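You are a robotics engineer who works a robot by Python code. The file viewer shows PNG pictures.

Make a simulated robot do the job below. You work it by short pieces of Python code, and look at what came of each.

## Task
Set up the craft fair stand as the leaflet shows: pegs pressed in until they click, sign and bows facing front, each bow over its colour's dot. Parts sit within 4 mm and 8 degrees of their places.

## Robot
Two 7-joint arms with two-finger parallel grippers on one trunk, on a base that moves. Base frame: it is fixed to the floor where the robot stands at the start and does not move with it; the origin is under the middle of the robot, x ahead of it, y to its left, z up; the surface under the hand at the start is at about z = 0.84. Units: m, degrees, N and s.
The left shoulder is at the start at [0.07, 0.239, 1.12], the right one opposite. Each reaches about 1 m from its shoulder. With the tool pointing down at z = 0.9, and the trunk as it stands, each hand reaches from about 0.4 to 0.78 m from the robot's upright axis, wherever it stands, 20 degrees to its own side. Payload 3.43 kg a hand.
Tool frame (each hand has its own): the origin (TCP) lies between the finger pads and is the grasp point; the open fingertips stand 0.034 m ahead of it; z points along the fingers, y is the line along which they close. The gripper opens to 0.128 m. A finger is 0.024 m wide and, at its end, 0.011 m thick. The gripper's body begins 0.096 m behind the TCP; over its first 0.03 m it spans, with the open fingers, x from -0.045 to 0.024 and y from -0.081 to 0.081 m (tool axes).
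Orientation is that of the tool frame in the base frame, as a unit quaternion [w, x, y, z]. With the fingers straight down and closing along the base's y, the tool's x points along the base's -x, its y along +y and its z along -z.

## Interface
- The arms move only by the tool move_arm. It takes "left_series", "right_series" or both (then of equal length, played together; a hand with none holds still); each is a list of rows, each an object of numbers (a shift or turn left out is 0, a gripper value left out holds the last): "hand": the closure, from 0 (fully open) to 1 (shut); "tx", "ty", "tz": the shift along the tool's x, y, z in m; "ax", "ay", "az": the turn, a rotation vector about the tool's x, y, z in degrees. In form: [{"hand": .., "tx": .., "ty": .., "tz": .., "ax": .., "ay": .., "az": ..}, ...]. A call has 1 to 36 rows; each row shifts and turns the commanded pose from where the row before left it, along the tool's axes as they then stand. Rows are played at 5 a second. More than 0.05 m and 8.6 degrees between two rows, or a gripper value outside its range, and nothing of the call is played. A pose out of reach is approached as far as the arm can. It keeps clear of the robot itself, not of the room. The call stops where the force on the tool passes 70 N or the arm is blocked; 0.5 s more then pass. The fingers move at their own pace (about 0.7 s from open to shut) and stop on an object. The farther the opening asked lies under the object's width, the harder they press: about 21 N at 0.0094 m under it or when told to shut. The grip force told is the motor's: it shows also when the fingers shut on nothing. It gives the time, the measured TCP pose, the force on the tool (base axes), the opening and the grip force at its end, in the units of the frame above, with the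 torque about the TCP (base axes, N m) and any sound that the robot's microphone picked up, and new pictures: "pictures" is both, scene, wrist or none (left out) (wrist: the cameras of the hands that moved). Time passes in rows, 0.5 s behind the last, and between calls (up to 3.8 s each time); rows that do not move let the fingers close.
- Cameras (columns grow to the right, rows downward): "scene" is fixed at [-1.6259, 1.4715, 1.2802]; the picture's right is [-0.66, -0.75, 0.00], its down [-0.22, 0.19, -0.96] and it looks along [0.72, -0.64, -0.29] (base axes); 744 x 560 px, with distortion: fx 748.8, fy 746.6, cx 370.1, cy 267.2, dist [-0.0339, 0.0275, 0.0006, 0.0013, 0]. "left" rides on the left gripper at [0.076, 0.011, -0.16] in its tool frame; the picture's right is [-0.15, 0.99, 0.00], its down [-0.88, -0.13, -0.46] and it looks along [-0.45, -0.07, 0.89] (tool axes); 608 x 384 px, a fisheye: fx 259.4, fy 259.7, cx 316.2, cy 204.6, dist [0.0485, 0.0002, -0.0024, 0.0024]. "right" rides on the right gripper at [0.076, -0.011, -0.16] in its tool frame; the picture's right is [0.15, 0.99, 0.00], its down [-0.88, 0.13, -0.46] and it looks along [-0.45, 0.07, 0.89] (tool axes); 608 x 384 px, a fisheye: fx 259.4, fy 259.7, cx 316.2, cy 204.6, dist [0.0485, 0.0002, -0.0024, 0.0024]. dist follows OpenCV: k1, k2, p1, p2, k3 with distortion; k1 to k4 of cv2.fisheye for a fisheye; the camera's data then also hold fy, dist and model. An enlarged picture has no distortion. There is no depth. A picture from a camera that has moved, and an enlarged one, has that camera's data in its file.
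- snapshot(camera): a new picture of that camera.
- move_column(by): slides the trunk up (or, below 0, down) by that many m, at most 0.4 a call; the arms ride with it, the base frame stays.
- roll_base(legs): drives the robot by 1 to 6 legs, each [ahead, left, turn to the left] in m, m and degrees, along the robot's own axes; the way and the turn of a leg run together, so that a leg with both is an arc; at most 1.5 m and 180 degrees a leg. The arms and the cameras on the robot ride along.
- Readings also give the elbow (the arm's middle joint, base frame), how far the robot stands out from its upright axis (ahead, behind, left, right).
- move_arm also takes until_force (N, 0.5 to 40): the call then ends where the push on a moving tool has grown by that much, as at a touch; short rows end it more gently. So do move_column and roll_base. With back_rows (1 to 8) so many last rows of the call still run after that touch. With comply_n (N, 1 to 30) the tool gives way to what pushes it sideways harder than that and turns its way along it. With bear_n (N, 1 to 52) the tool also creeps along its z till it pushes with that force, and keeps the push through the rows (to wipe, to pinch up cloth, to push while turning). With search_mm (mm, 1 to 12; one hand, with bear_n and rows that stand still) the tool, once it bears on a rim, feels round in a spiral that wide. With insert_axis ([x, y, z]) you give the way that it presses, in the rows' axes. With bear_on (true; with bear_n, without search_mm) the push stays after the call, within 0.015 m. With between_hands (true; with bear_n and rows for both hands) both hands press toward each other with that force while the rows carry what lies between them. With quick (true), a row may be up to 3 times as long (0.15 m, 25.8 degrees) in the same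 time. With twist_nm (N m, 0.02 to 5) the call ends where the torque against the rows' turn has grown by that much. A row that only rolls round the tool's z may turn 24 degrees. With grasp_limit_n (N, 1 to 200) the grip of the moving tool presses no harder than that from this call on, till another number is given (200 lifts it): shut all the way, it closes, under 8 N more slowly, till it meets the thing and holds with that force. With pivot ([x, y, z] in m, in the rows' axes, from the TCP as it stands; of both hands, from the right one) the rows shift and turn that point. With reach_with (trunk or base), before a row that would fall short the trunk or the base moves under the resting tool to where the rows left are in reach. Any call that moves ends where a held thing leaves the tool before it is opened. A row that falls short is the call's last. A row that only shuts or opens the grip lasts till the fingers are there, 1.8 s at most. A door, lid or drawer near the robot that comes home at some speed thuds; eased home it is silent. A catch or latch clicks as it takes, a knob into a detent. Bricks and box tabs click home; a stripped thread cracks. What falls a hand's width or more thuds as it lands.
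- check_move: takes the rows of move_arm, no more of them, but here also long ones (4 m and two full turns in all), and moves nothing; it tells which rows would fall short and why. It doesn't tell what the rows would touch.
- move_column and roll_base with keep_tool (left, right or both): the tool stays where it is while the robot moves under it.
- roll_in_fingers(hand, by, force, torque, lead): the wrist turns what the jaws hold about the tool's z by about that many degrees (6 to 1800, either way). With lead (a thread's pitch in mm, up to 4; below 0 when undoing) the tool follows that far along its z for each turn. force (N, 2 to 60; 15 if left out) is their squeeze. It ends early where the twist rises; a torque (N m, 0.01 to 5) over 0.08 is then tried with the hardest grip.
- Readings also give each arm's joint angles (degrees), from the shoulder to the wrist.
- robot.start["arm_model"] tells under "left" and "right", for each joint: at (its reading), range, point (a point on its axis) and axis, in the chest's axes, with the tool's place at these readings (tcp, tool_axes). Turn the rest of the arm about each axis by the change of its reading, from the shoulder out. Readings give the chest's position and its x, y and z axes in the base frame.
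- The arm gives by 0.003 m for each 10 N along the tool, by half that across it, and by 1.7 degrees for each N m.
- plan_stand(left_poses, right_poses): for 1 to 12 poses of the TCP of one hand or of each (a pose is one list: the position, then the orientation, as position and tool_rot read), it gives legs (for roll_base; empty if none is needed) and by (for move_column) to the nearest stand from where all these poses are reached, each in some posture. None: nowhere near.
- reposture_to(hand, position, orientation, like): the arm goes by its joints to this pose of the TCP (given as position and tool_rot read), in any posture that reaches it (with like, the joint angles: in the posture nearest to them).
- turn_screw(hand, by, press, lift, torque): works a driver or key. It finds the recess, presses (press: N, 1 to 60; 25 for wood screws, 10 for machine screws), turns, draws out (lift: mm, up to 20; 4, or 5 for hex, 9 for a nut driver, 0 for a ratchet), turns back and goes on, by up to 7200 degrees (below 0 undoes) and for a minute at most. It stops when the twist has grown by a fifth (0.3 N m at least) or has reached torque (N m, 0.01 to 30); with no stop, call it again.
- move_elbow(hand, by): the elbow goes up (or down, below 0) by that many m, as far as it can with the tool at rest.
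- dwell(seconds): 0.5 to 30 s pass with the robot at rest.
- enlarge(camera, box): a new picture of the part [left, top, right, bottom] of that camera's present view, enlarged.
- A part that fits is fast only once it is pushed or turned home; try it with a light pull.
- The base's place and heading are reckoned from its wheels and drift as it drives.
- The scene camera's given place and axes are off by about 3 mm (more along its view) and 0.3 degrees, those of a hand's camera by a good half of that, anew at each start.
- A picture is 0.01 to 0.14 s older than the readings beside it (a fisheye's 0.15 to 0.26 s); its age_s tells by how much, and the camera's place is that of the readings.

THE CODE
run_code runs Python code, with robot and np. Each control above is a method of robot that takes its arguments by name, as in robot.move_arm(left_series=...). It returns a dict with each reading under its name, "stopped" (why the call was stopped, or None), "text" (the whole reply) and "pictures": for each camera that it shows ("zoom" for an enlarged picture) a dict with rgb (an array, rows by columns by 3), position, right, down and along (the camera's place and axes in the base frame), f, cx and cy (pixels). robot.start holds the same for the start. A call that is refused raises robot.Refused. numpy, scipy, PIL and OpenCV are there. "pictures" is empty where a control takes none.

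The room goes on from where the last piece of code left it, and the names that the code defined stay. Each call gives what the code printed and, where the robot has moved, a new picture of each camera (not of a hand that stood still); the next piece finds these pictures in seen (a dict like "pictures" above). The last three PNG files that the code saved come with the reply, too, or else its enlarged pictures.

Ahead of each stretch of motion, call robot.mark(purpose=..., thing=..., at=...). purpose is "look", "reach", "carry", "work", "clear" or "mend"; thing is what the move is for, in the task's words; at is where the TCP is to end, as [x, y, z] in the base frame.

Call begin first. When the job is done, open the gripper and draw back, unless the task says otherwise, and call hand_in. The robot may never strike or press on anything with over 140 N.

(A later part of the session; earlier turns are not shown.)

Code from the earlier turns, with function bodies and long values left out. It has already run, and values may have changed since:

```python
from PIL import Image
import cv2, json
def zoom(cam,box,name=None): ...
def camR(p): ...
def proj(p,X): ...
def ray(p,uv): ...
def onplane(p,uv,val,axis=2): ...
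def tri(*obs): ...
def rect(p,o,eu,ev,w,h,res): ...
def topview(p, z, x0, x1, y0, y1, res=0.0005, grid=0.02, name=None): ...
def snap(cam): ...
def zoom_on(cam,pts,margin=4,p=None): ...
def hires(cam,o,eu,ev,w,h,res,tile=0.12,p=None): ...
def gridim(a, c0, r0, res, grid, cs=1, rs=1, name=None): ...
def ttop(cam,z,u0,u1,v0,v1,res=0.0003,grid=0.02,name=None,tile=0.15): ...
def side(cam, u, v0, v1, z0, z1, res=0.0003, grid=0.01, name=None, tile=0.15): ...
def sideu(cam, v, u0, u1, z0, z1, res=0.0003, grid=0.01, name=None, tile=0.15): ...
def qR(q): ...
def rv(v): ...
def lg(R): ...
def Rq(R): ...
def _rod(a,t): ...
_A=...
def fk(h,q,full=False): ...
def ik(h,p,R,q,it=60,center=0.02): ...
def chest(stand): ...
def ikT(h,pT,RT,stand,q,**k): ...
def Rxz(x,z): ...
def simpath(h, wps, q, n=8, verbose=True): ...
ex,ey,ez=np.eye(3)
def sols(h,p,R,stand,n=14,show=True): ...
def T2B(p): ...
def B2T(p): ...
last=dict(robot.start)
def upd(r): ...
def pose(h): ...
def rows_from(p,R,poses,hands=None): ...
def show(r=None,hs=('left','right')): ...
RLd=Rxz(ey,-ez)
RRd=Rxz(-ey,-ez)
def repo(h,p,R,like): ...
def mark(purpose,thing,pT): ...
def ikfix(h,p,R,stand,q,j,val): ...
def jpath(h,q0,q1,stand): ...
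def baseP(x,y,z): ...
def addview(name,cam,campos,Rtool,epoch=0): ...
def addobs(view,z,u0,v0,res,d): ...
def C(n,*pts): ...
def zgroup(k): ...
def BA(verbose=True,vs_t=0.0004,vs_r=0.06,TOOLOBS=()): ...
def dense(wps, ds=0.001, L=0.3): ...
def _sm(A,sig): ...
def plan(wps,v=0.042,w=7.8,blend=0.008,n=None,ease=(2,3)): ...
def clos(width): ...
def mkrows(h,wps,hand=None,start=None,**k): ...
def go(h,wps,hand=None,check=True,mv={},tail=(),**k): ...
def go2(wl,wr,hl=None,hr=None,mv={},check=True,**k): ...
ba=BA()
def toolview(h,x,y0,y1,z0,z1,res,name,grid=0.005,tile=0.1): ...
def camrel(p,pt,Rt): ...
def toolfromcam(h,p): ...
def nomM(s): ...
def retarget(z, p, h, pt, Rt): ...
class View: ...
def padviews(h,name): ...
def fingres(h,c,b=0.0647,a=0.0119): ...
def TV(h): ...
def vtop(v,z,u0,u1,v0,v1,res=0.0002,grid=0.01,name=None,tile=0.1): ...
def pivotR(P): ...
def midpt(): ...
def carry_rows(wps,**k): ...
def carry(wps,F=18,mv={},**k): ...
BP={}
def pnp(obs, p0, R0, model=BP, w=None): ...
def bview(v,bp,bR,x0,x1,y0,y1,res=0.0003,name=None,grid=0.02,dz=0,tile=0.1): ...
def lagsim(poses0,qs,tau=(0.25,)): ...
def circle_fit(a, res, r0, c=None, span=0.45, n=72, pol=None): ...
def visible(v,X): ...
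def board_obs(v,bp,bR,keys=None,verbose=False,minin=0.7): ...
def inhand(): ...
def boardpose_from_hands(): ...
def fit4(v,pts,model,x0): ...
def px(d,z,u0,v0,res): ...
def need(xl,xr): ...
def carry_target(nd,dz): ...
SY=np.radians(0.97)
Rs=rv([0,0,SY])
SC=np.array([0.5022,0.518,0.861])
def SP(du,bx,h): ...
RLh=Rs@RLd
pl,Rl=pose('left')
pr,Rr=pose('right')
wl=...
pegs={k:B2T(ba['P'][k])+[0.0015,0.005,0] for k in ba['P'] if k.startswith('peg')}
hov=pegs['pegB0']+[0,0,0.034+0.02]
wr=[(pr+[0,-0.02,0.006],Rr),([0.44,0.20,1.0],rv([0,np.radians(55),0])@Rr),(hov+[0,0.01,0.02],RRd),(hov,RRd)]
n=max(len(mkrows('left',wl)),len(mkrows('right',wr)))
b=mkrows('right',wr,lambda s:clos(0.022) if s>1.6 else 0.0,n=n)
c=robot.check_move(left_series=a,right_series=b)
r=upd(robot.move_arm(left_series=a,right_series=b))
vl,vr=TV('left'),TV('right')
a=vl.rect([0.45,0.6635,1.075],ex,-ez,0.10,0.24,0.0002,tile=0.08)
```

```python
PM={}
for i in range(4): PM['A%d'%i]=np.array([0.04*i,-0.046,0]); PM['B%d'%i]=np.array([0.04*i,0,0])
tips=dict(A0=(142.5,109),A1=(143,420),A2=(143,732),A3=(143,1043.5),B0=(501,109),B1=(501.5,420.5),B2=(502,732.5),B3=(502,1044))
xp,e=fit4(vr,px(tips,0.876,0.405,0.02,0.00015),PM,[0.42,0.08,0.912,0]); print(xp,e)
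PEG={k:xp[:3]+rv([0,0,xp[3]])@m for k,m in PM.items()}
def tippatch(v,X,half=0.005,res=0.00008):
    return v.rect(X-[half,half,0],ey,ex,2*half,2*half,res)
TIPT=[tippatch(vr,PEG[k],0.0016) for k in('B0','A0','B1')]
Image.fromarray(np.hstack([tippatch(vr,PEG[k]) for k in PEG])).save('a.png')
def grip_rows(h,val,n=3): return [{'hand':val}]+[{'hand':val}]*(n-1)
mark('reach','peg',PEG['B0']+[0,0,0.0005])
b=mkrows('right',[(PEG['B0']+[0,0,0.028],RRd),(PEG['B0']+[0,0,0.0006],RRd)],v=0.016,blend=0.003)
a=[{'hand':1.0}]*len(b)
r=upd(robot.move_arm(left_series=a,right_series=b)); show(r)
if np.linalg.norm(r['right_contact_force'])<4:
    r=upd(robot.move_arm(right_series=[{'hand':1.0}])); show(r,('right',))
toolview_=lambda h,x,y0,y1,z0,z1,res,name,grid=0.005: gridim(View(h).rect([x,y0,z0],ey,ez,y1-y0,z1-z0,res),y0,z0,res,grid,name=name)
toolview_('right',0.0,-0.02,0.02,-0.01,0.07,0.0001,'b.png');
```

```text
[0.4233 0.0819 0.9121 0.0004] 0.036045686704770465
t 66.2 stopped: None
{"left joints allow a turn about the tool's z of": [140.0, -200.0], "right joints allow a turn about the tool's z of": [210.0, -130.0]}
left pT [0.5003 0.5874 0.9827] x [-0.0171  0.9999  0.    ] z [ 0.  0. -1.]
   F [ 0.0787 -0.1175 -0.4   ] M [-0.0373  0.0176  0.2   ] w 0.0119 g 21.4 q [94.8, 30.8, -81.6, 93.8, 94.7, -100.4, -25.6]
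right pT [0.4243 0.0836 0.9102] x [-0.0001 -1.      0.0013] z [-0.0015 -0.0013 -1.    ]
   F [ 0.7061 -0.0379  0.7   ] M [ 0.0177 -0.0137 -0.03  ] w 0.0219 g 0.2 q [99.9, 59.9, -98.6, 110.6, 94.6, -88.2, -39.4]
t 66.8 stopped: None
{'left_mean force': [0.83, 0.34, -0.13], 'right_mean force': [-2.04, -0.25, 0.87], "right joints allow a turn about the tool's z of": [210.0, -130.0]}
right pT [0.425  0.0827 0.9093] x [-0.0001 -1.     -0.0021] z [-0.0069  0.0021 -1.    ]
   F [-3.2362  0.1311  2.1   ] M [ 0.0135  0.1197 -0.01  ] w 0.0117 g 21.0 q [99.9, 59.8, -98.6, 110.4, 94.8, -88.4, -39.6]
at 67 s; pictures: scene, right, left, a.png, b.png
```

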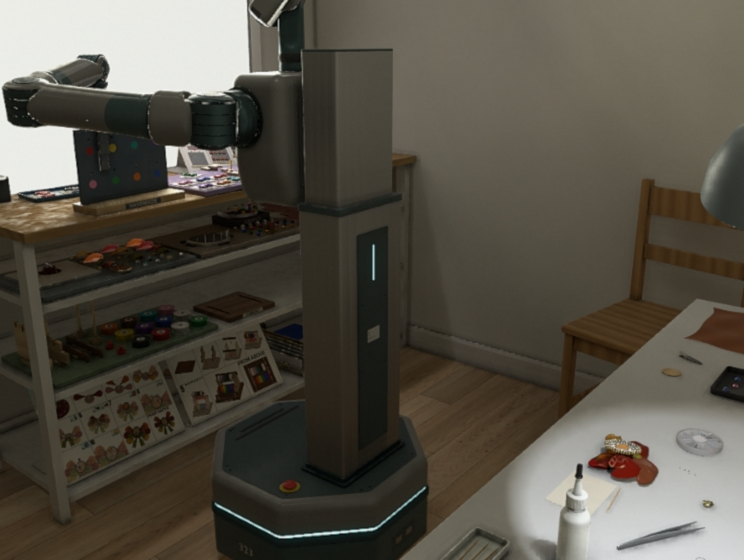

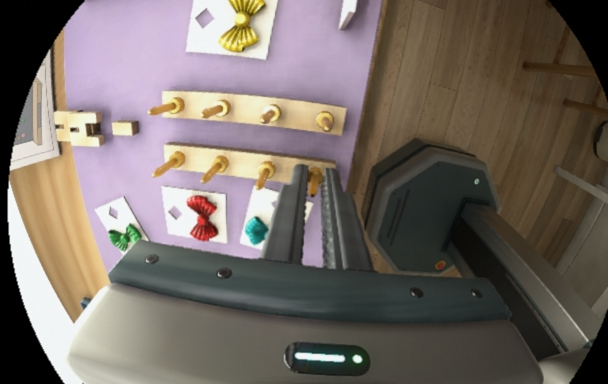

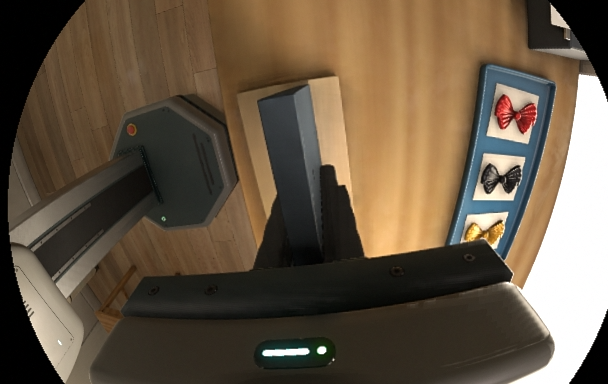

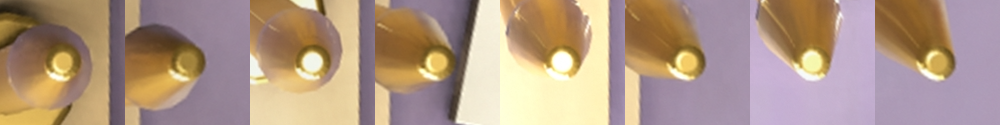

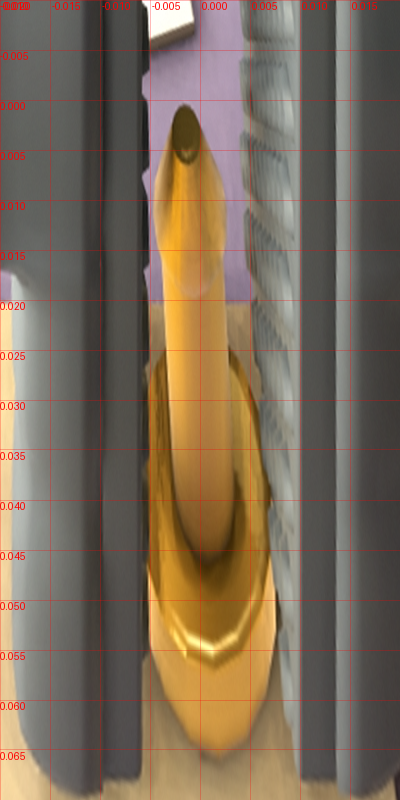

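```python
def find_tip(v,X,half=0.005,res=0.00008):
    a=cv2.cvtColor(tippatch(v,X,half,res),cv2.COLOR_RGB2LAB).astype(np.float32); best=(-1,None)
    for T in TIPT:
        t=cv2.cvtColor(T,cv2.COLOR_RGB2LAB).astype(np.float32); n=t.shape[0]
        mk=np.zeros((n,n),np.float32); cv2.circle(mk,(n//2,n//2),int(0.0013/res),1,-1)
        s=cv2.matchTemplate(a[...,0],t[...,0],cv2.TM_CCOEFF_NORMED,mask=mk); s[~np.isfinite(s)]=0
        _,mx,_,loc=cv2.minMaxLoc(s)
        if mx>best[0]: best=(mx,X+np.array([(loc[1]+n/2)*res-half,(loc[0]+n/2)*res-half,0]))
    return best
vr=TV('right'); pts={}
for k in PEG:
    if k=='B0': continue
    s,X=find_tip(vr,PEG[k]); print(k,round(s,2),X-PEG[k])
    if s>0.7: pts[k]=X
x2,e=fit4(vr,pts,PM,xp); print(x2,e,'tool',pose('right')[0],'tip in tool',pose('right')[1].T@(x2[:3]-pose('right')[0]))
Image.fromarray(np.hstack([tippatch(vr,PEG[k]) for k in PEG])).save('a.png')
zoom('right',[295,150,335,205],'b.png');
```

```text
A0 0.99 [ 0.0008 -0.0015  0.    ]
A1 0.94 [ 0.0001 -0.0016  0.    ]
B1 0.92 [ 0.0001 -0.0023  0.    ]
A2 0.94 [-0.0007 -0.0015  0.    ]
B2 0.9 [-0.0007 -0.0024  0.    ]
A3 0.9 [-0.0016 -0.0016  0.    ]
B3 0.83 [-0.0016 -0.0025  0.    ]
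[ 0.424   0.081   0.9089 -0.0006] 0.06012283819541049 tool [0.425  0.0827 0.9093] tip in tool [0.0017 0.001  0.0004]
at 67 s; pictures: a.png, b.png
```

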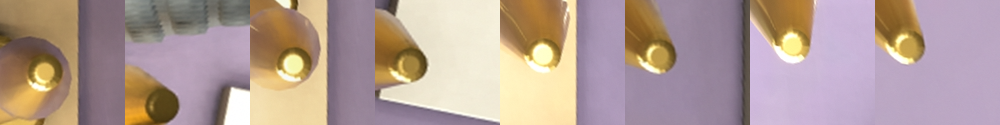

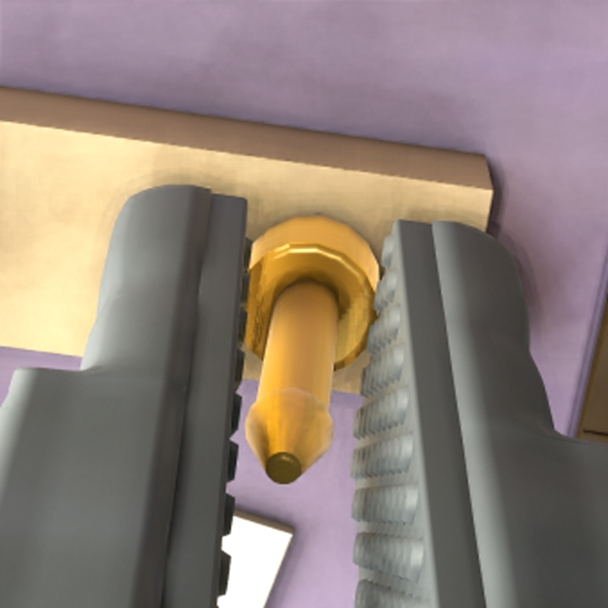

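```python
mark('mend','peg',pose('right')[0]+[0,0,0.0015])
r=upd(robot.move_arm(right_series=[{'hand':clos(0.017)},{'hand':clos(0.017),'tx':0.0012,'ty':0.0005,'tz':-0.0015},{'hand':clos(0.017)},{'hand':1.0}])); show(r,('right',))
toolview_('right',0.0,-0.02,0.02,-0.01,0.07,0.0001,'a.png');zoom('right',[295,150,335,205],'b.png');
```

```text
t 68.4 stopped: None
{'left_mean force': [1.23, -0.35, 0.04], 'right_mean force': [-2.15, -0.34, 0.87], "right joints allow a turn about the tool's z of": [210.0, -130.0]}
right pT [0.4236 0.082  0.9123] x [ 0.0015 -1.     -0.0006] z [-0.0056  0.0005 -1.    ]
   F [-1.2743 -0.2574  0.7   ] M [-0.0334  0.0372 -0.01  ] w 0.0058 g 21.0 q [100.0, 60.0, -98.4, 110.5, 94.8, -88.5, -39.7]
at 68 s; pictures: scene, right, a.png, b.png
```

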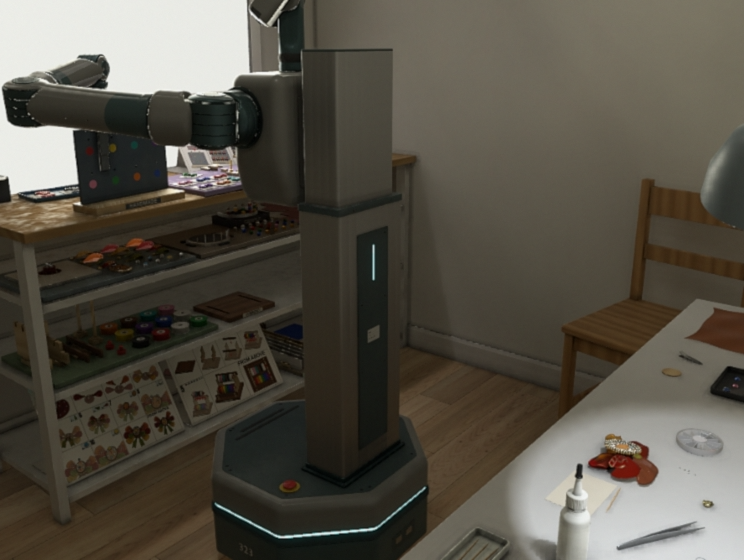

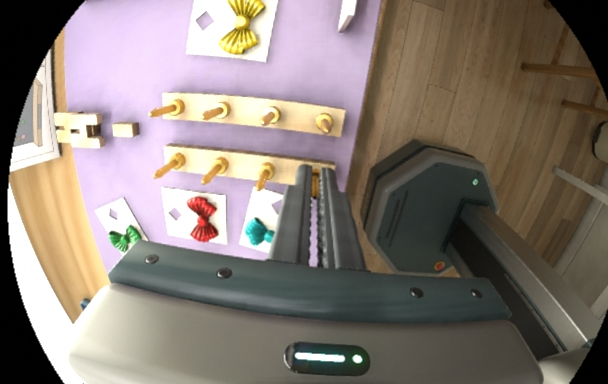

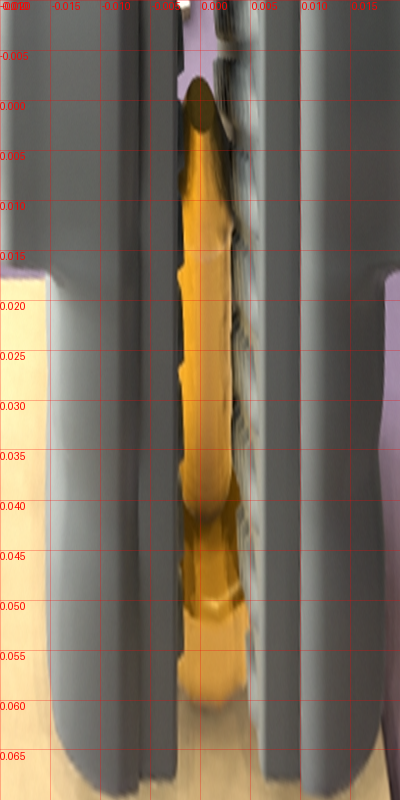

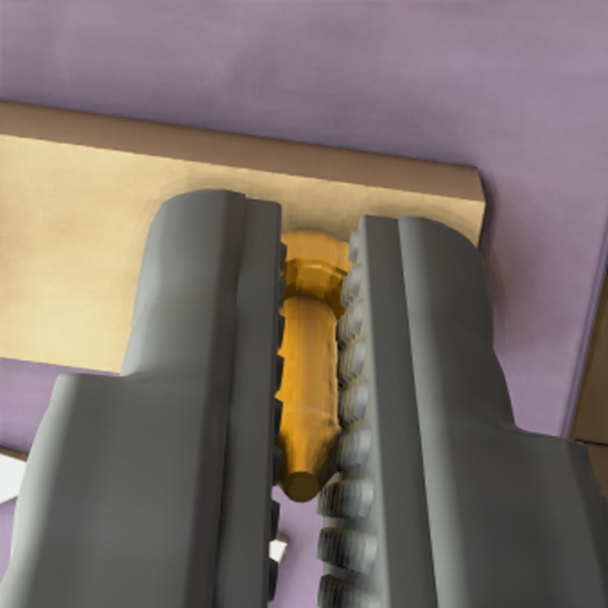

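```python
def rackfit(v,left,x0,minscore=0.7):
    pts={}
    for k in left:
        s,X=find_tip(v,x0[:3]+rv([0,0,x0[3]])@PM[k])
        if s>minscore: pts[k]=X
    return fit4(v,pts,PM,x0)+(len(pts),)
vr=TV('right'); x2,e,n_=rackfit(vr,[k for k in PEG if k!='B0'],xp); tipT=pose('right')[1].T@(x2[:3]-pose('right')[0]); print(tipT,e,n_)
RRf=Rs@Rxz(-ey,ex)
def pitchR(deg,R0=None,R1=None):
    R0=RRd if R0 is None else R0; R1=RRf if R1 is None else R1; return rv(lg(R1@R0.T)*deg/90)@R0
def holeT(k): return SP(-0.006,BP['h'+k][0],BP['h'+k][1])
def peg_path(k):
    p,R=pose('right'); H=holeT(k); pre=H-RRf@[0,0,0.067]
    return [(p+[0,0,0.03],RRd),(np.array([0.5*(p[0]+0.43),p[1]+0.06,0.98]),pitchR(12)),(np.array([0.412,H[1]-0.09,H[2]+0.015]),pitchR(82)),(np.array([0.413,H[1]-0.008,H[2]]),RRf),(pre,RRf)]
w=peg_path('pi'); rows=mkrows('right',w); print(len(rows),robot.check_move(right_series=rows)['text'])
ST=(-0.124,0.436,0.3,1.12)
simpath('right',[pose('right')+(ST,)]+[(p,R,ST) for p,R in w],last['right_joint angles']);
```

```text
[0.0003 0.0009 0.0013] 0.04634347973398567 7
17 right hand would fall short: row 15, 16 (row 15: joint 2, 6 at its end (1 is at the shoulder); short by 0.01 m and 1.0 degrees; another posture of the arm reaches the last pose; with reach_with the robot looks for a place from which the rows are in reach)
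   right [101.  60. -96. 110.  97. -92. -39.] err 0.0000 margin 23 elbow [ 0.19 -0.16  1.16]
   right [105.  57. -94. 120.  91. -88. -27.] err 0.0000 margin 24 elbow [ 0.2  -0.14  1.19]
   right [ 108.  -17. -127.  123.   34. -114.   57.] err 0.0023 margin 1 elbow [0.33 0.35 1.23]
   right [  98.  -22. -125.  107.   23. -114.   47.] err 0.0319 margin 1 elbow [0.33 0.38 1.16]
   right [  95.  -22. -123.  105.   17. -114.   40.] err 0.0339 margin 1 elbow [0.33 0.38 1.13]
at 68 s; pictures: scene, 437_zoom.png, 438_zoom.png, 439_zoom.png
```

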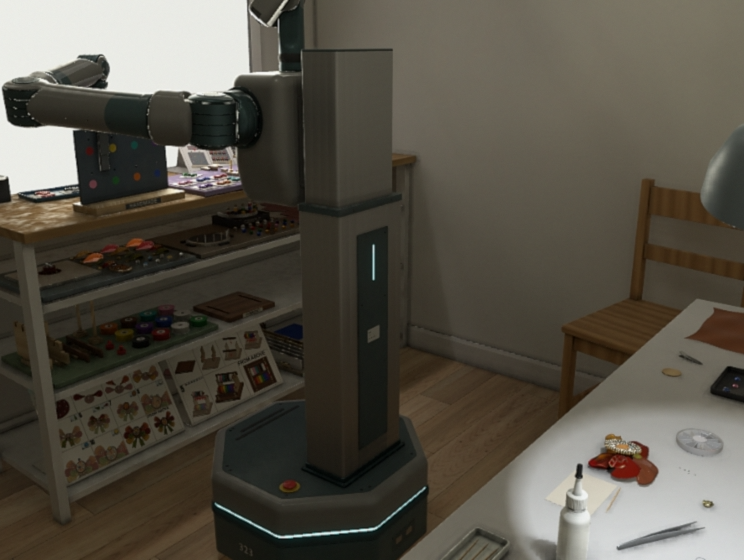

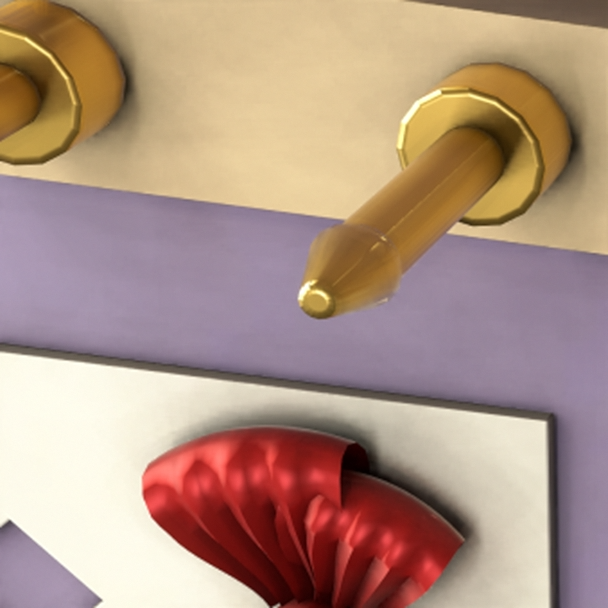

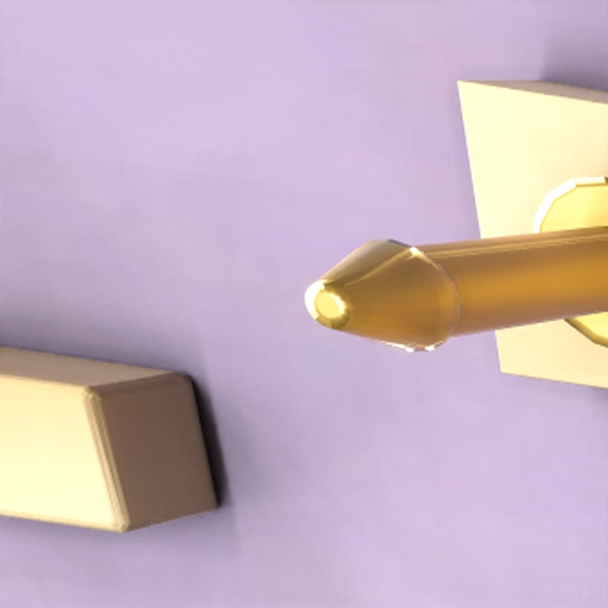

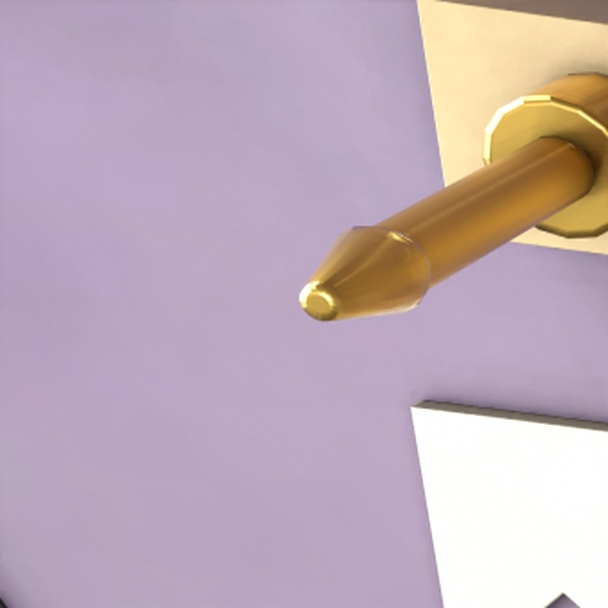

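```python
def best_margin(h,p,R,stand,seeds):
    m=_A[h]; best=(-99,None)
    for q in seeds:
        q,e,mg=ikT(h,p,R,stand,q,it=40,center=0.03)
        if e<1e-3 and q[5]<0 and mg>best[0]: best=(mg,q)
    return best
seedsF=[[50,10,-75,120,-30,-90,-20],[20,-10,-40,120,-30,-60,-60],[85,10,-110,120,-10,-100,20]]; seedsD=[[100,50,-95,100,95,-88,-40]]
keys=[('pi',holeT('pi')-RRf@[0,0,0.045],RRf,seedsF),('re',holeT('re')-RRf@[0,0,0.045],RRf,seedsF),('re0',holeT('re')-RRf@[0,0,0.085],RRf,seedsF),('pu0',holeT('pu')-RRf@[0,0,0.085],RRf,seedsF),('bl0',holeT('bl')-RRf@[0,0,0.085],RRf,seedsF),
      ('A3',PEG['A3'],RRd,seedsD),('sign',[0.42,-0.145,0.93],RRd,seedsD),('clip',[0.685,0.057,0.892],RRd,seedsD),('green',[0.63,0.185,0.895],RRd,seedsD)]
for st in ((-0.124,0.436,0.3,1.12),(-0.124,0.52,0,1.12),(-0.14,0.56,0,1.12),(-0.16,0.56,0,1.12),(-0.14,0.56,-10,1.12),(-0.16,0.52,10,1.12),(-0.124,0.56,0,1.2),(-0.124,0.56,0,1.04)):
    print(st,[(k,int(best_margin('right',p,R,st,s)[0])) for k,p,R,s in keys])
```

```text
(-0.124, 0.436, 0.3, 1.12) [('pi', 12), ('re', 8), ('re0', 6), ('pu0', 2), ('bl0', 8), ('A3', 25), ('sign', 20), ('clip', 25), ('green', 27)]
(-0.124, 0.52, 0, 1.12) [('pi', 19), ('re', 12), ('re0', 9), ('pu0', -99), ('bl0', 1), ('A3', 24), ('sign', 20), ('clip', -99), ('green', 26)]
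(-0.14, 0.56, 0, 1.12) [('pi', 20), ('re', 13), ('re0', 10), ('pu0', -99), ('bl0', 1), ('A3', 24), ('sign', 21), ('clip', -99), ('green', 26)]
(-0.16, 0.56, 0, 1.12) [('pi', 22), ('re', 15), ('re0', 12), ('pu0', -99), ('bl0', 4), ('A3', 24), ('sign', 21), ('clip', -99), ('green', 25)]
(-0.14, 0.56, -10, 1.12) [('pi', 20), ('re', 16), ('re0', 15), ('pu0', 1), ('bl0', 7), ('A3', 24), ('sign', 22), ('clip', -99), ('green', 25)]
(-0.16, 0.52, 10, 1.12) [('pi', 17), ('re', 11), ('re0', 10), ('pu0', -99), ('bl0', -99), ('A3', 23), ('sign', 18), ('clip', -99), ('green', 26)]
(-0.124, 0.56, 0, 1.2) [('pi', 25), ('re', 18), ('re0', 16), ('pu0', -99), ('bl0', 8), ('A3', 32), ('sign', 30), ('clip', -99), ('green', 32)]
(-0.124, 0.56, 0, 1.04) [('pi', 13), ('re', 5), ('re0', 3), ('pu0', -99), ('bl0', -99), ('A3', 17), ('sign', 11), ('clip', -99), ('green', 20)]
at 68 s; pictures: none, as the robot has not moved
```

```python
for st in ((-0.124,0.436,0.3,1.2),(-0.124,0.436,0.3,1.27),(-0.124,0.436,0.3,1.34),(-0.124,0.50,0.3,1.27)):
    print(st,[(k,int(best_margin('right',p,R,st,s)[0])) for k,p,R,s in keys])
p,R=pose('right')
for dz,dv in((0.08,0),(0.15,0),(0.22,0),(0.08,0.06),(0.15,0.06)):
    for k in('pi','re','pu'):
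        off=np.array([0,-dv,-dz]); w=[(p+off,R)]+[(a_+off,b_) for a_,b_ in peg_path(k)]; w.append((w[-1][0]+RRf@[0,0,0.025],RRf))
        rows=mkrows('right',w); t=robot.check_move(right_series=rows)['text']; print(dz,dv,k,len(rows),t[:130])
```

```text
(-0.124, 0.436, 0.3, 1.2) [('pi', 14), ('re', 12), ('re0', 10), ('pu0', 7), ('bl0', 16), ('A3', 32), ('sign', 30), ('clip', 26), ('green', 32)]
(-0.124, 0.436, 0.3, 1.27) [('pi', 15), ('re', 14), ('re0', 13), ('pu0', 14), ('bl0', 25), ('A3', 38), ('sign', 38), ('clip', 13), ('green', 37)]
(-0.124, 0.436, 0.3, 1.34) [('pi', 14), ('re', 15), ('re0', 15), ('pu0', 22), ('bl0', 32), ('A3', 44), ('sign', 47), ('clip', -99), ('green', 42)]
(-0.124, 0.5, 0.3, 1.27) [('pi', 23), ('re', 22), ('re0', 20), ('pu0', 9), ('bl0', 20), ('A3', 38), ('sign', 39), ('clip', -99), ('green', 37)]
0.08 0 pi 19 right hand would fall short: row 16, 17 (row 16: joint 2, 6 at its end (1 is at the shoulder); short by 0.025 m and 3.0 degrees; a
0.08 0 re 19 right hand would fall short: row 17 (row 17: joint 2, 6 at its end (1 is at the shoulder); short by 0.029 m and 3.0 degrees; anoth
0.08 0 pu 19 right hand would fall short: row 10, 11, 12, 13, 14, 15, 16 (row 10: joint 4 at its end (1 is at the shoulder); short by 0.006 m a
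0.15 0 pi 21 every row is in reach
0.15 0 re 21 right hand would fall short: row 18, 19 (row 18: joint 2, 6 at its end (1 is at the shoulder); short by 0.019 m and 2.0 degrees; a
0.15 0 pu 20 right hand would fall short: row 13, 14 (row 13: joint 4 at its end (1 is at the shoulder); short by 0.019 m and 7.0 degrees; anot
0.22 0 pi 22 every row is in reach
0.22 0 re 22 every row is in reach
0.22 0 pu 22 every row is in reach
0.08 0.06 pi 19 every row is in reach
0.08 0.06 re 20 every row is in reach
0.08 0.06 pu 19 right hand would fall short: row 11, 12, 13, 14, 15, 16 (row 11: joint 4 at its end (1 is at the shoulder); short by 0.021 m and 8
0.15 0.06 pi 21 every row is in reach
0.15 0.06 re 21 every row is in reach
0.15 0.06 pu 20 right hand would fall short: row 12, 13, 14, 15, 16 (row 12: joint 4 at its end (1 is at the shoulder); short by 0.003 m and 1.0 d
at 68 s; pictures: scene
```

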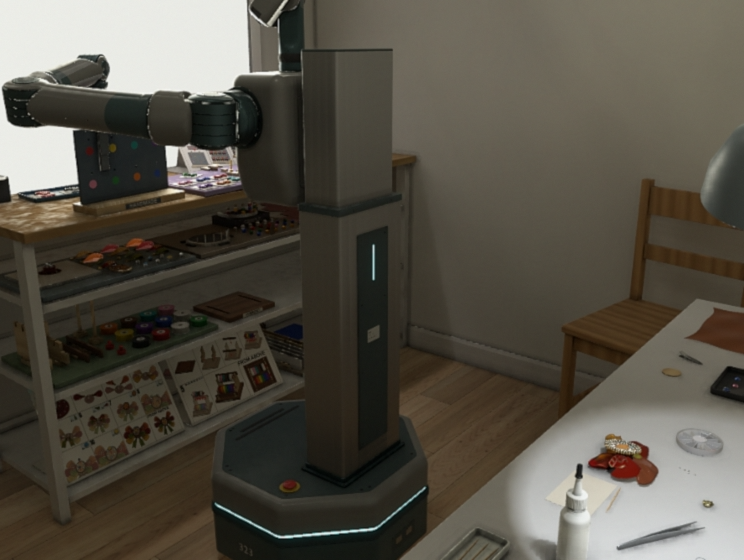

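```python
def slit(h='right',name=None):
    a=View(h).rect([0,-0.008,-0.012],ey,ez,0.016,0.09,0.0001)
    if name: gridim(a,-0.008,-0.012,0.0001,0.005,name=name)
    return a
s0=slit()
mark('carry','peg',holeT('pi')-RRf@[0,0,0.044])
r=upd(robot.move_arm(left_series=[{'hand':clos(0.028)}]*3,right_series=[{'tz':-0.006},{'tz':-0.012},{'tz':-0.007}])); show(r)
r=robot.move_column(by=0.22,keep_tool='both'); show(r); print(last['chest position'])
s1=slit(); gridim(np.hstack([s0,s1]),-0.008,-0.012,0.0001,0.005,name='a.png')
for k in('pi','re'):
    w=peg_path(k)[1:]; rows=mkrows('right',w+[(w[-1][0]+RRf@[0,0,0.025],RRf)]); print(len(rows),robot.check_move(right_series=rows)['text'])
```

```text
t 69.7 stopped: None
{"left joints allow a turn about the tool's z of": [140.0, -200.0], "right joints allow a turn about the tool's z of": [210.0, -130.0]}
left pT [0.5009 0.5885 0.9822] x [-0.0071  1.      0.0025] z [ 0.0031  0.0025 -1.    ]
   F [-0.4915  0.607  -0.4   ] M [-0.0098  0.0019  0.    ] w 0.028 g 0.0 q [95.1, 30.8, -81.4, 93.8, 94.8, -100.7, -26.0]
right pT [0.4247 0.0817 0.9363] x [ 0.0015 -1.     -0.0018] z [-0.0041  0.0018 -1.    ]
   F [ 0.3341 -0.372   0.2   ] M [-0.0019 -0.0098  0.03  ] w 0.0058 g 20.6 q [104.0, 59.8, -99.4, 109.9, 97.5, -90.0, -40.2]
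t 73.5 stopped: None
left pT [0.4995 0.5889 0.9808] x [-0.0071  1.     -0.0003] z [ 0.0028 -0.0003 -1.    ]
   F [ 0.2564 -0.7644  0.8   ] M [-0.0118 -0.0079  0.03  ] w 0.028 g 0.1 q [77.8, 30.9, -89.9, 93.2, 78.8, -84.2, -27.0]
right pT [0.4253 0.0809 0.9363] x [ 0.0015 -1.     -0.0003] z [-0.0028  0.0003 -1.    ]
   F [ 0.7061 -0.0379 -0.6   ] M [-0.0019 -0.0098  0.    ] w 0.0058 g 20.9 q [83.1, 56.7, -107.0, 105.2, 79.8, -69.0, -38.9]
[-0.2076, 0.4043, 1.3401]
17 every row is in reach
17 every row is in reach
at 74 s; pictures: scene, right, left, a.png
```

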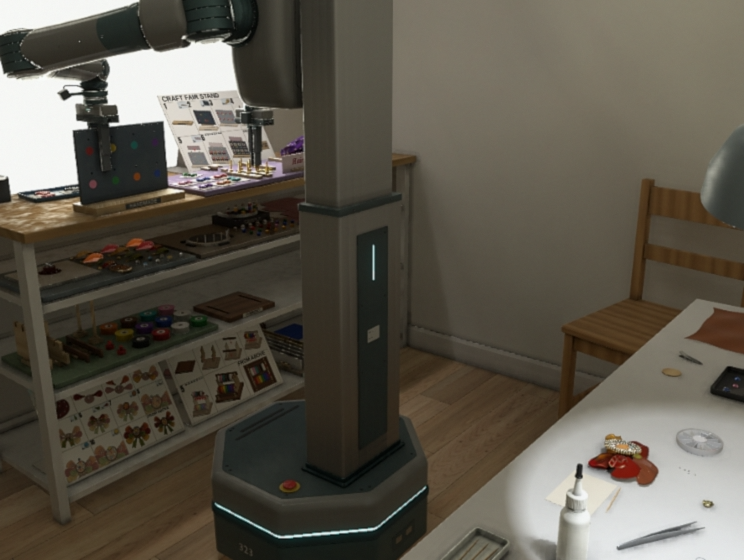

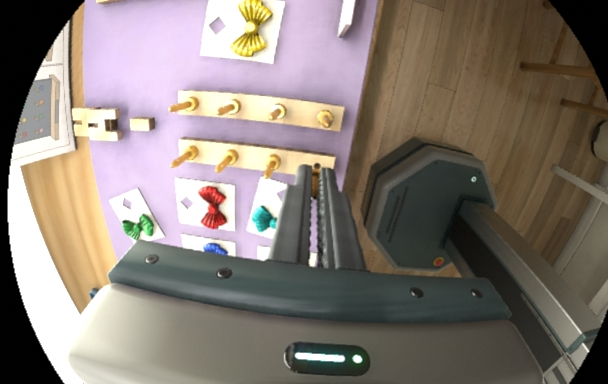

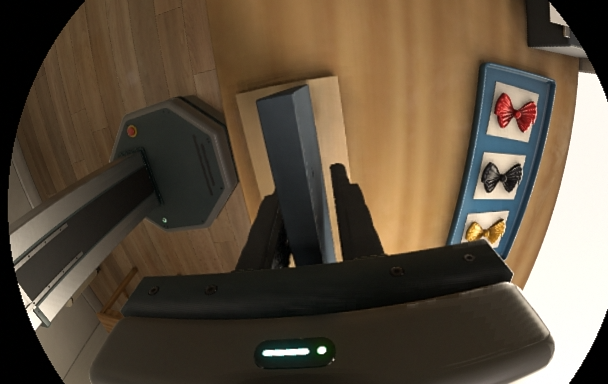

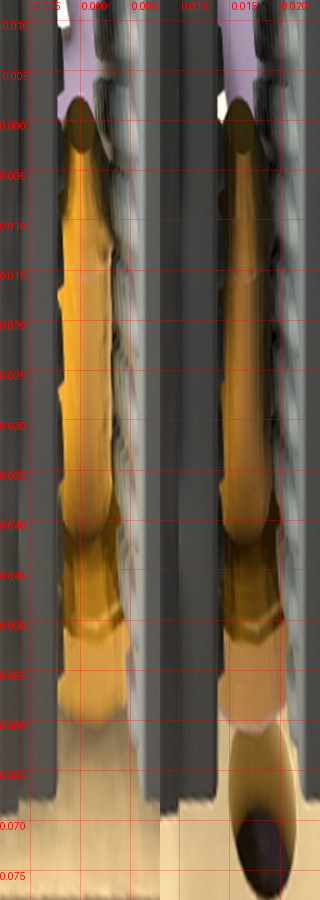

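```python
b=mkrows('right',peg_path('pi')[1:]); a=[{'hand':1.0}]*len(b)
r=upd(robot.move_arm(left_series=a,right_series=b)); show(r); print(B2T(last['right_elbow']))
zoom('scene',[60,115,180,215],'a.png')
vr=TV('right'); SB=(SP(-0.006,0,0),Rs@np.c_[ey,ez,ex])
bview(vr,*SB,-0.06,0.155,0.02,0.2,res=0.00025,name='b.png')
ob=board_obs(vr,*SB,verbose=True); p_,R_,e=pnp(ob,*SB); print(p_,e,np.degrees(lg(R_@SB[1].T))); slit(name='c.png');
```

```text
t 78.1 stopped: None
{"left joints allow a turn about the tool's z of": [140.0, -200.0], "right joints allow a turn about the tool's z of": [160.0, -210.0]}
left pT [0.5012 0.5899 0.9821] x [-0.0143  0.9999  0.0013] z [ 0.0015  0.0013 -1.    ]
   F [-0.3875 -2.4718 -0.3   ] M [0.0412 0.002  0.19  ] w 0.0119 g 21.4 q [77.9, 30.8, -89.9, 93.1, 78.9, -84.4, -26.6]
right pT [0.4282 0.6232 0.9441] x [ 0.0119 -0.9999 -0.0015] z [ 0.9999  0.0119 -0.0049]
   F [ 0.8246 -0.4691 -0.6   ] M [ 0.0137  0.0177 -0.04  ] w 0.0058 g 21.5 q [44.8, -8.8, -105.7, 80.8, -41.7, -100.0, 11.7]
[0.2273 0.2975 1.0355]
dre [200.5 421.6] 0.0111 1.0 | hre [198.7 122.1] 0.0035 0.69
dye [205.5 419.4] 0.0111 1.0 | hye [181.3 120.1] 0.0031 0.39
dpi [202.9 427.3] 0.0111 1.0 | hpi [205.7 125.9] 0.0035 0.56
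dgr [207.6 425.4] 0.0111 1.0 | hgr [205.8 100.2] 0.0032 0.4
dor [212.9 424.7] 0.0111 1.0 | hor [232.1 130.9] 0.0027 0.44
[0.4947 0.517  0.8608] 0.016865329985483755 [-0.1301 -0.0682 -0.1071]
at 78 s; pictures: scene, right, left, a.png, b.png, c.png
```

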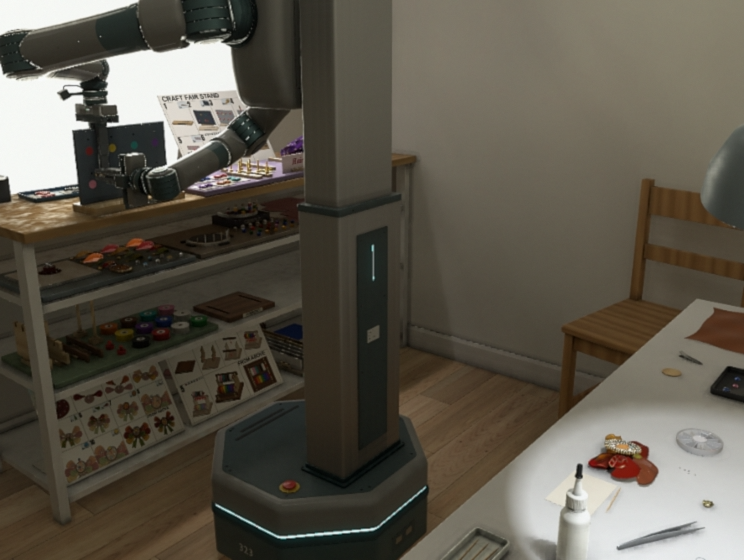

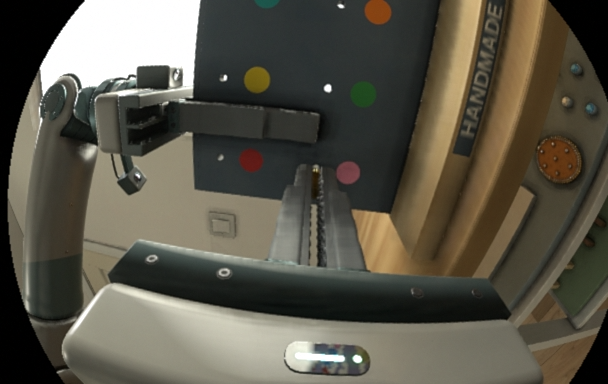

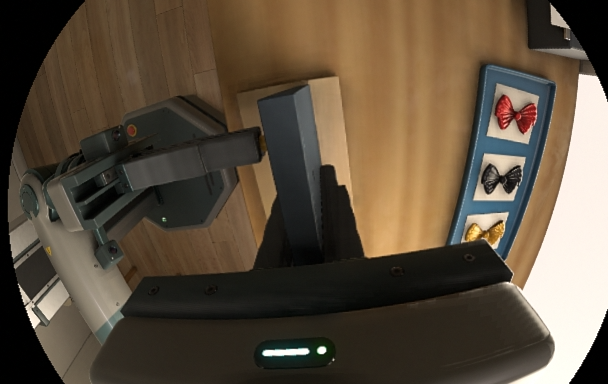

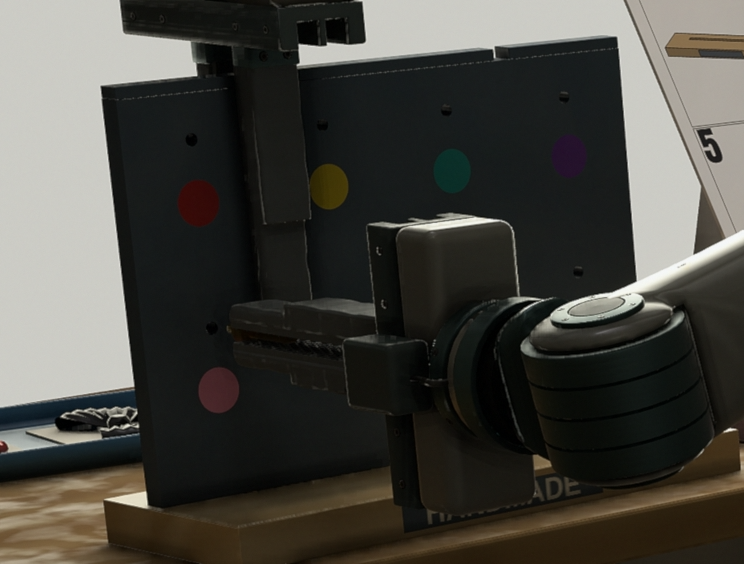

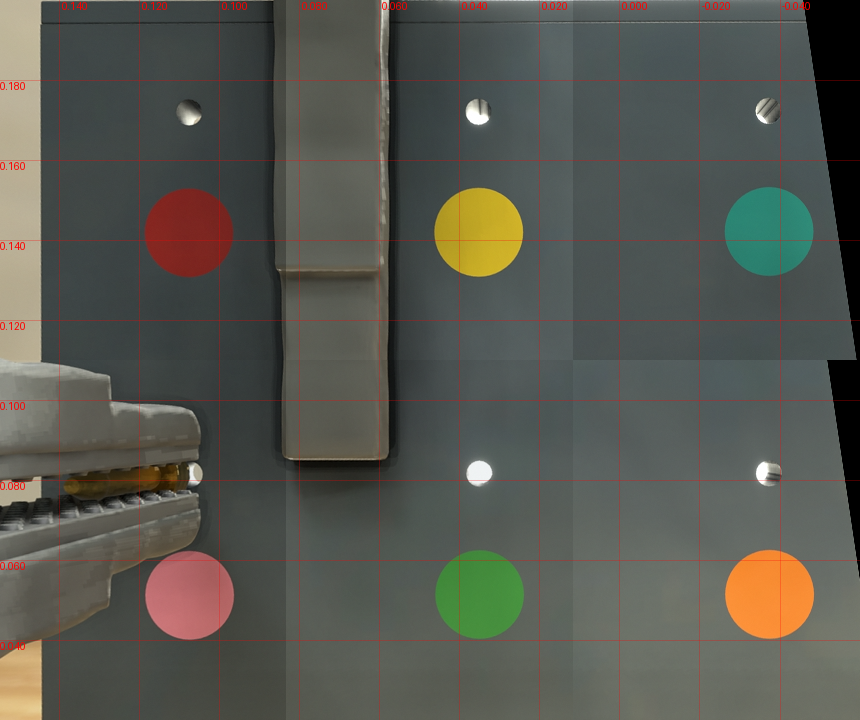

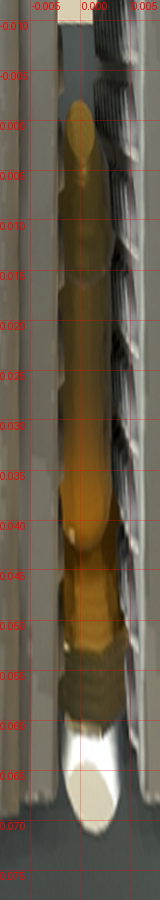

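```python
def hole_in_tool(k,h='right'):
    v=TV(h); p,R=pose(h); ob=[o for o in board_obs(v,*SB,minin=0.8) if o[0][0]=='d']
    p_,R_,e=pnp(ob,*SB); return R.T@(p_+R_@BP['h'+k]-p),R.T@R_,e,len(ob),p_,R_
Ht,Rbt,e,n_,p_,R_=hole_in_tool('pi'); print(Ht,e,n_,'normal in tool',Rbt[:,2])
stub=np.array([-0.0002,0.0014,0.0533])
def insert_rows(Ht,Rbt,stub,depth,v=0.003):
    nz=Rbt[:,2]; w=np.cross(ez,nz); Rn=rv(w)
    p1=Ht-Rn@stub-nz*0.004; p2=Ht-Rn@stub+nz*depth
    poses,_=plan([(np.zeros(3),np.eye(3)),(p1,Rn),(p2,Rn)],v=v,blend=0.0008,ease=(1,0))
    return rows_from(np.zeros(3),np.eye(3),poses)
def sounds(r): return [l for l in r['text'].split('\n') if not any(l.startswith(s) for s in('time','left','right','trunk','robot x','stands','chest'))]
mark('work','peg',holeT('pi')-RRf@[0,0,0.043])
p0=pose('right')[0]
r=robot.move_arm(right_series=insert_rows(Ht,Rbt,stub,0.011),until_force=4); show(r); print(sounds(r),pose('right')[0]-p0)
Ht2,Rbt2,e,n_,_,_=hole_in_tool('pi'); print(Ht2,e,n_,Rbt2[:,2])
zoom('scene',[75,150,115,185],'a.png'); slit(name='b.png');zoom('left',[240,120,290,170],'c.png');
```

```text
[-0.0012  0.0012  0.0648] 0.011963794422417538 5 normal in tool [-0.0035 -0.0059  1.    ]
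t 80.2 stopped: stopped in row 8 (right hand): the force on the tool changed by as much as was asked; the commanded pose now lies on the row's line, as far along as the tool got
{"right joints allow a turn about the tool's z of": [160.0, -210.0], 'stopped in row 8 (right hand)': "the force on the tool changed by as much as was asked; the commanded pose now lies on the row's line, as far along as the tool got"}
left pT [0.5001 0.5901 0.9826] x [-0.0099  0.9999  0.0022] z [ 0.0059  0.0023 -1.    ]
   F [ 1.1218 -2.0571  0.4   ] M [ 0.065  -0.1352 -0.12  ] w 0.0119 g 20.8 q [77.9, 30.8, -90.0, 93.3, 78.7, -84.4, -26.7]
right pT [0.4469 0.6271 0.9441] x [ 0.017  -0.9999  0.0004] z [0.9998 0.017  0.004 ]
   F [ 1.2364 -0.4487  0.7   ] M [ 0.0314  0.004  -0.02  ] w 0.0058 g 21.2 q [45.3, -9.0, -104.9, 78.2, -41.7, -97.4, 12.6]
["stopped in row 8 (right hand): the force on the tool changed by as much as was asked; the commanded pose now lies on the row's line, as far along as the tool got"] [0.0187 0.0039 0.    ]
[0.0002 0.0001 0.048 ] 0.01390369108281838 4 [ 0.0066 -0.0003  1.    ]
at 80 s; pictures: scene, right, a.png, b.png, c.png
```

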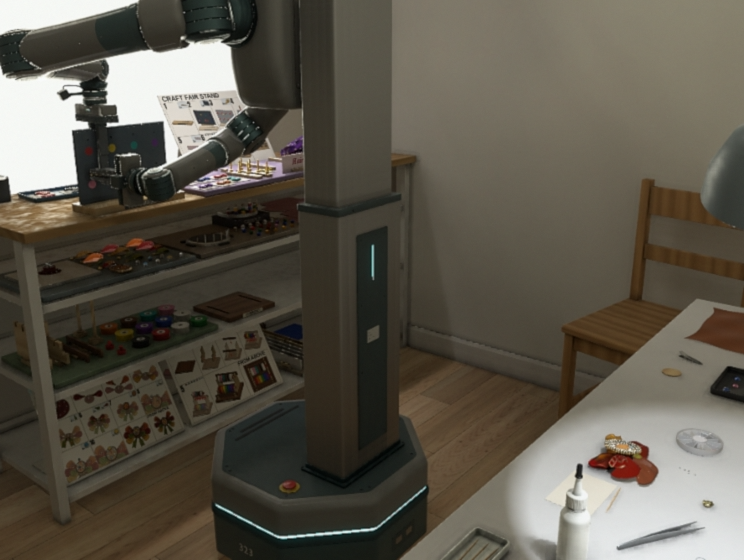

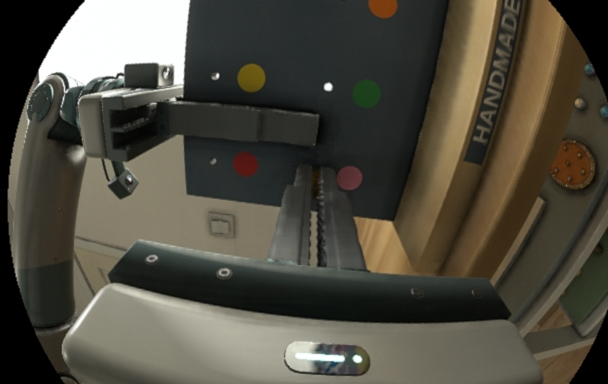

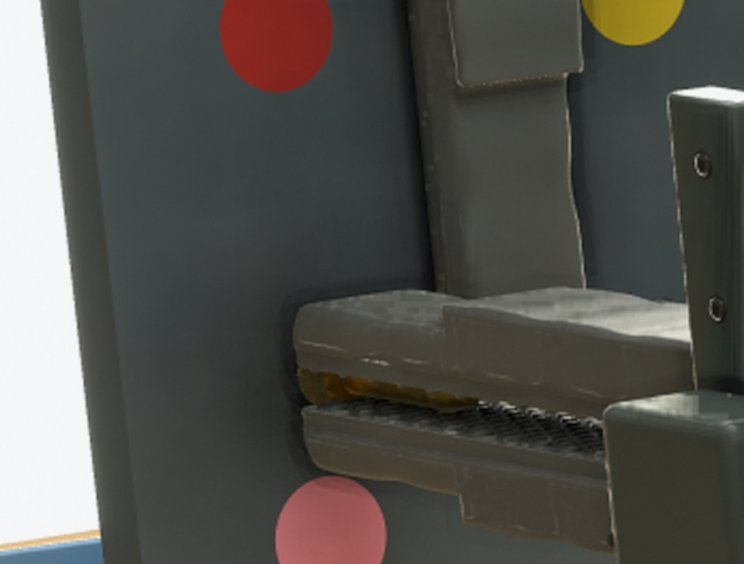

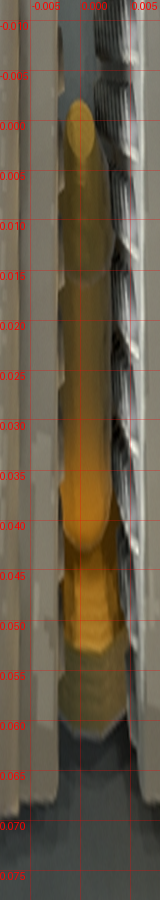

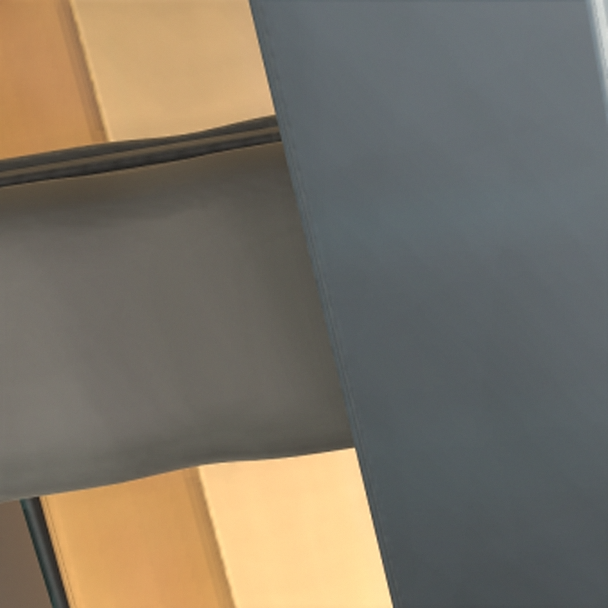

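```python
p0=pose('right')[0]
r=robot.move_arm(right_series=[{'tz':0}]*4,bear_n=16,search_mm=2.5); show(r); print(sounds(r),pose('right')[0]-p0)
Ht2,Rbt2,e,n_,_,_=hole_in_tool('pi'); print(Ht2,e,n_,Rbt2[:,2])
zoom('scene',[75,150,115,185],'a.png'); slit(name='b.png');
```

```text
t 84.5 stopped: stopped in row 4 (right hand): it sank and bears again, or is held from two sides; the commanded pose is now the measured one
{'left_mean force': [6.64, 1.73, 0.37], 'right_mean force': [-8.07, -2.26, 0.24], "right joints allow a turn about the tool's z of": [150.0, -210.0], 'the right tool went since the first touch': [0.0086, 0.0034, 0.0003], 'heard': 'snap', 'stopped in row 4 (right hand)': 'it sank and bears again, or is held from two sides; the commanded pose is now the measured one'}
left pT [0.5044 0.5899 0.9806] x [0.0101 0.9999 0.0012] z [ 0.0172  0.0011 -0.9999]
   F [2.2542 0.5731 0.8   ] M [ 0.0393 -0.0588 -0.2   ] w 0.0119 g 20.9 q [78.0, 30.7, -90.1, 93.0, 78.1, -84.0, -28.1]
right pT [0.4579 0.63   0.9436] x [ 0.0088 -0.9999  0.0078] z [ 1.      0.0088 -0.0028]
   F [ 0.2156  0.0592 -0.1   ] M [-0.0196  0.0039  0.02  ] w 0.0058 g 20.7 q [45.5, -9.4, -103.7, 76.6, -41.2, -95.9, 12.3]
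['the right tool went since the first touch: [0.0086, 0.0034, 0.0003]', 'heard: snap', 'stopped in row 4 (right hand): it sank and bears again, or is held from two sides; the commanded pose is now the measured one'] [ 0.011   0.0028 -0.0005]
[ 0.0017 -0.      0.0422] 0.0114157019661636 4 [ 0.0258 -0.0216  0.9994]
at 84 s; pictures: scene, right, left, a.png, b.png
```

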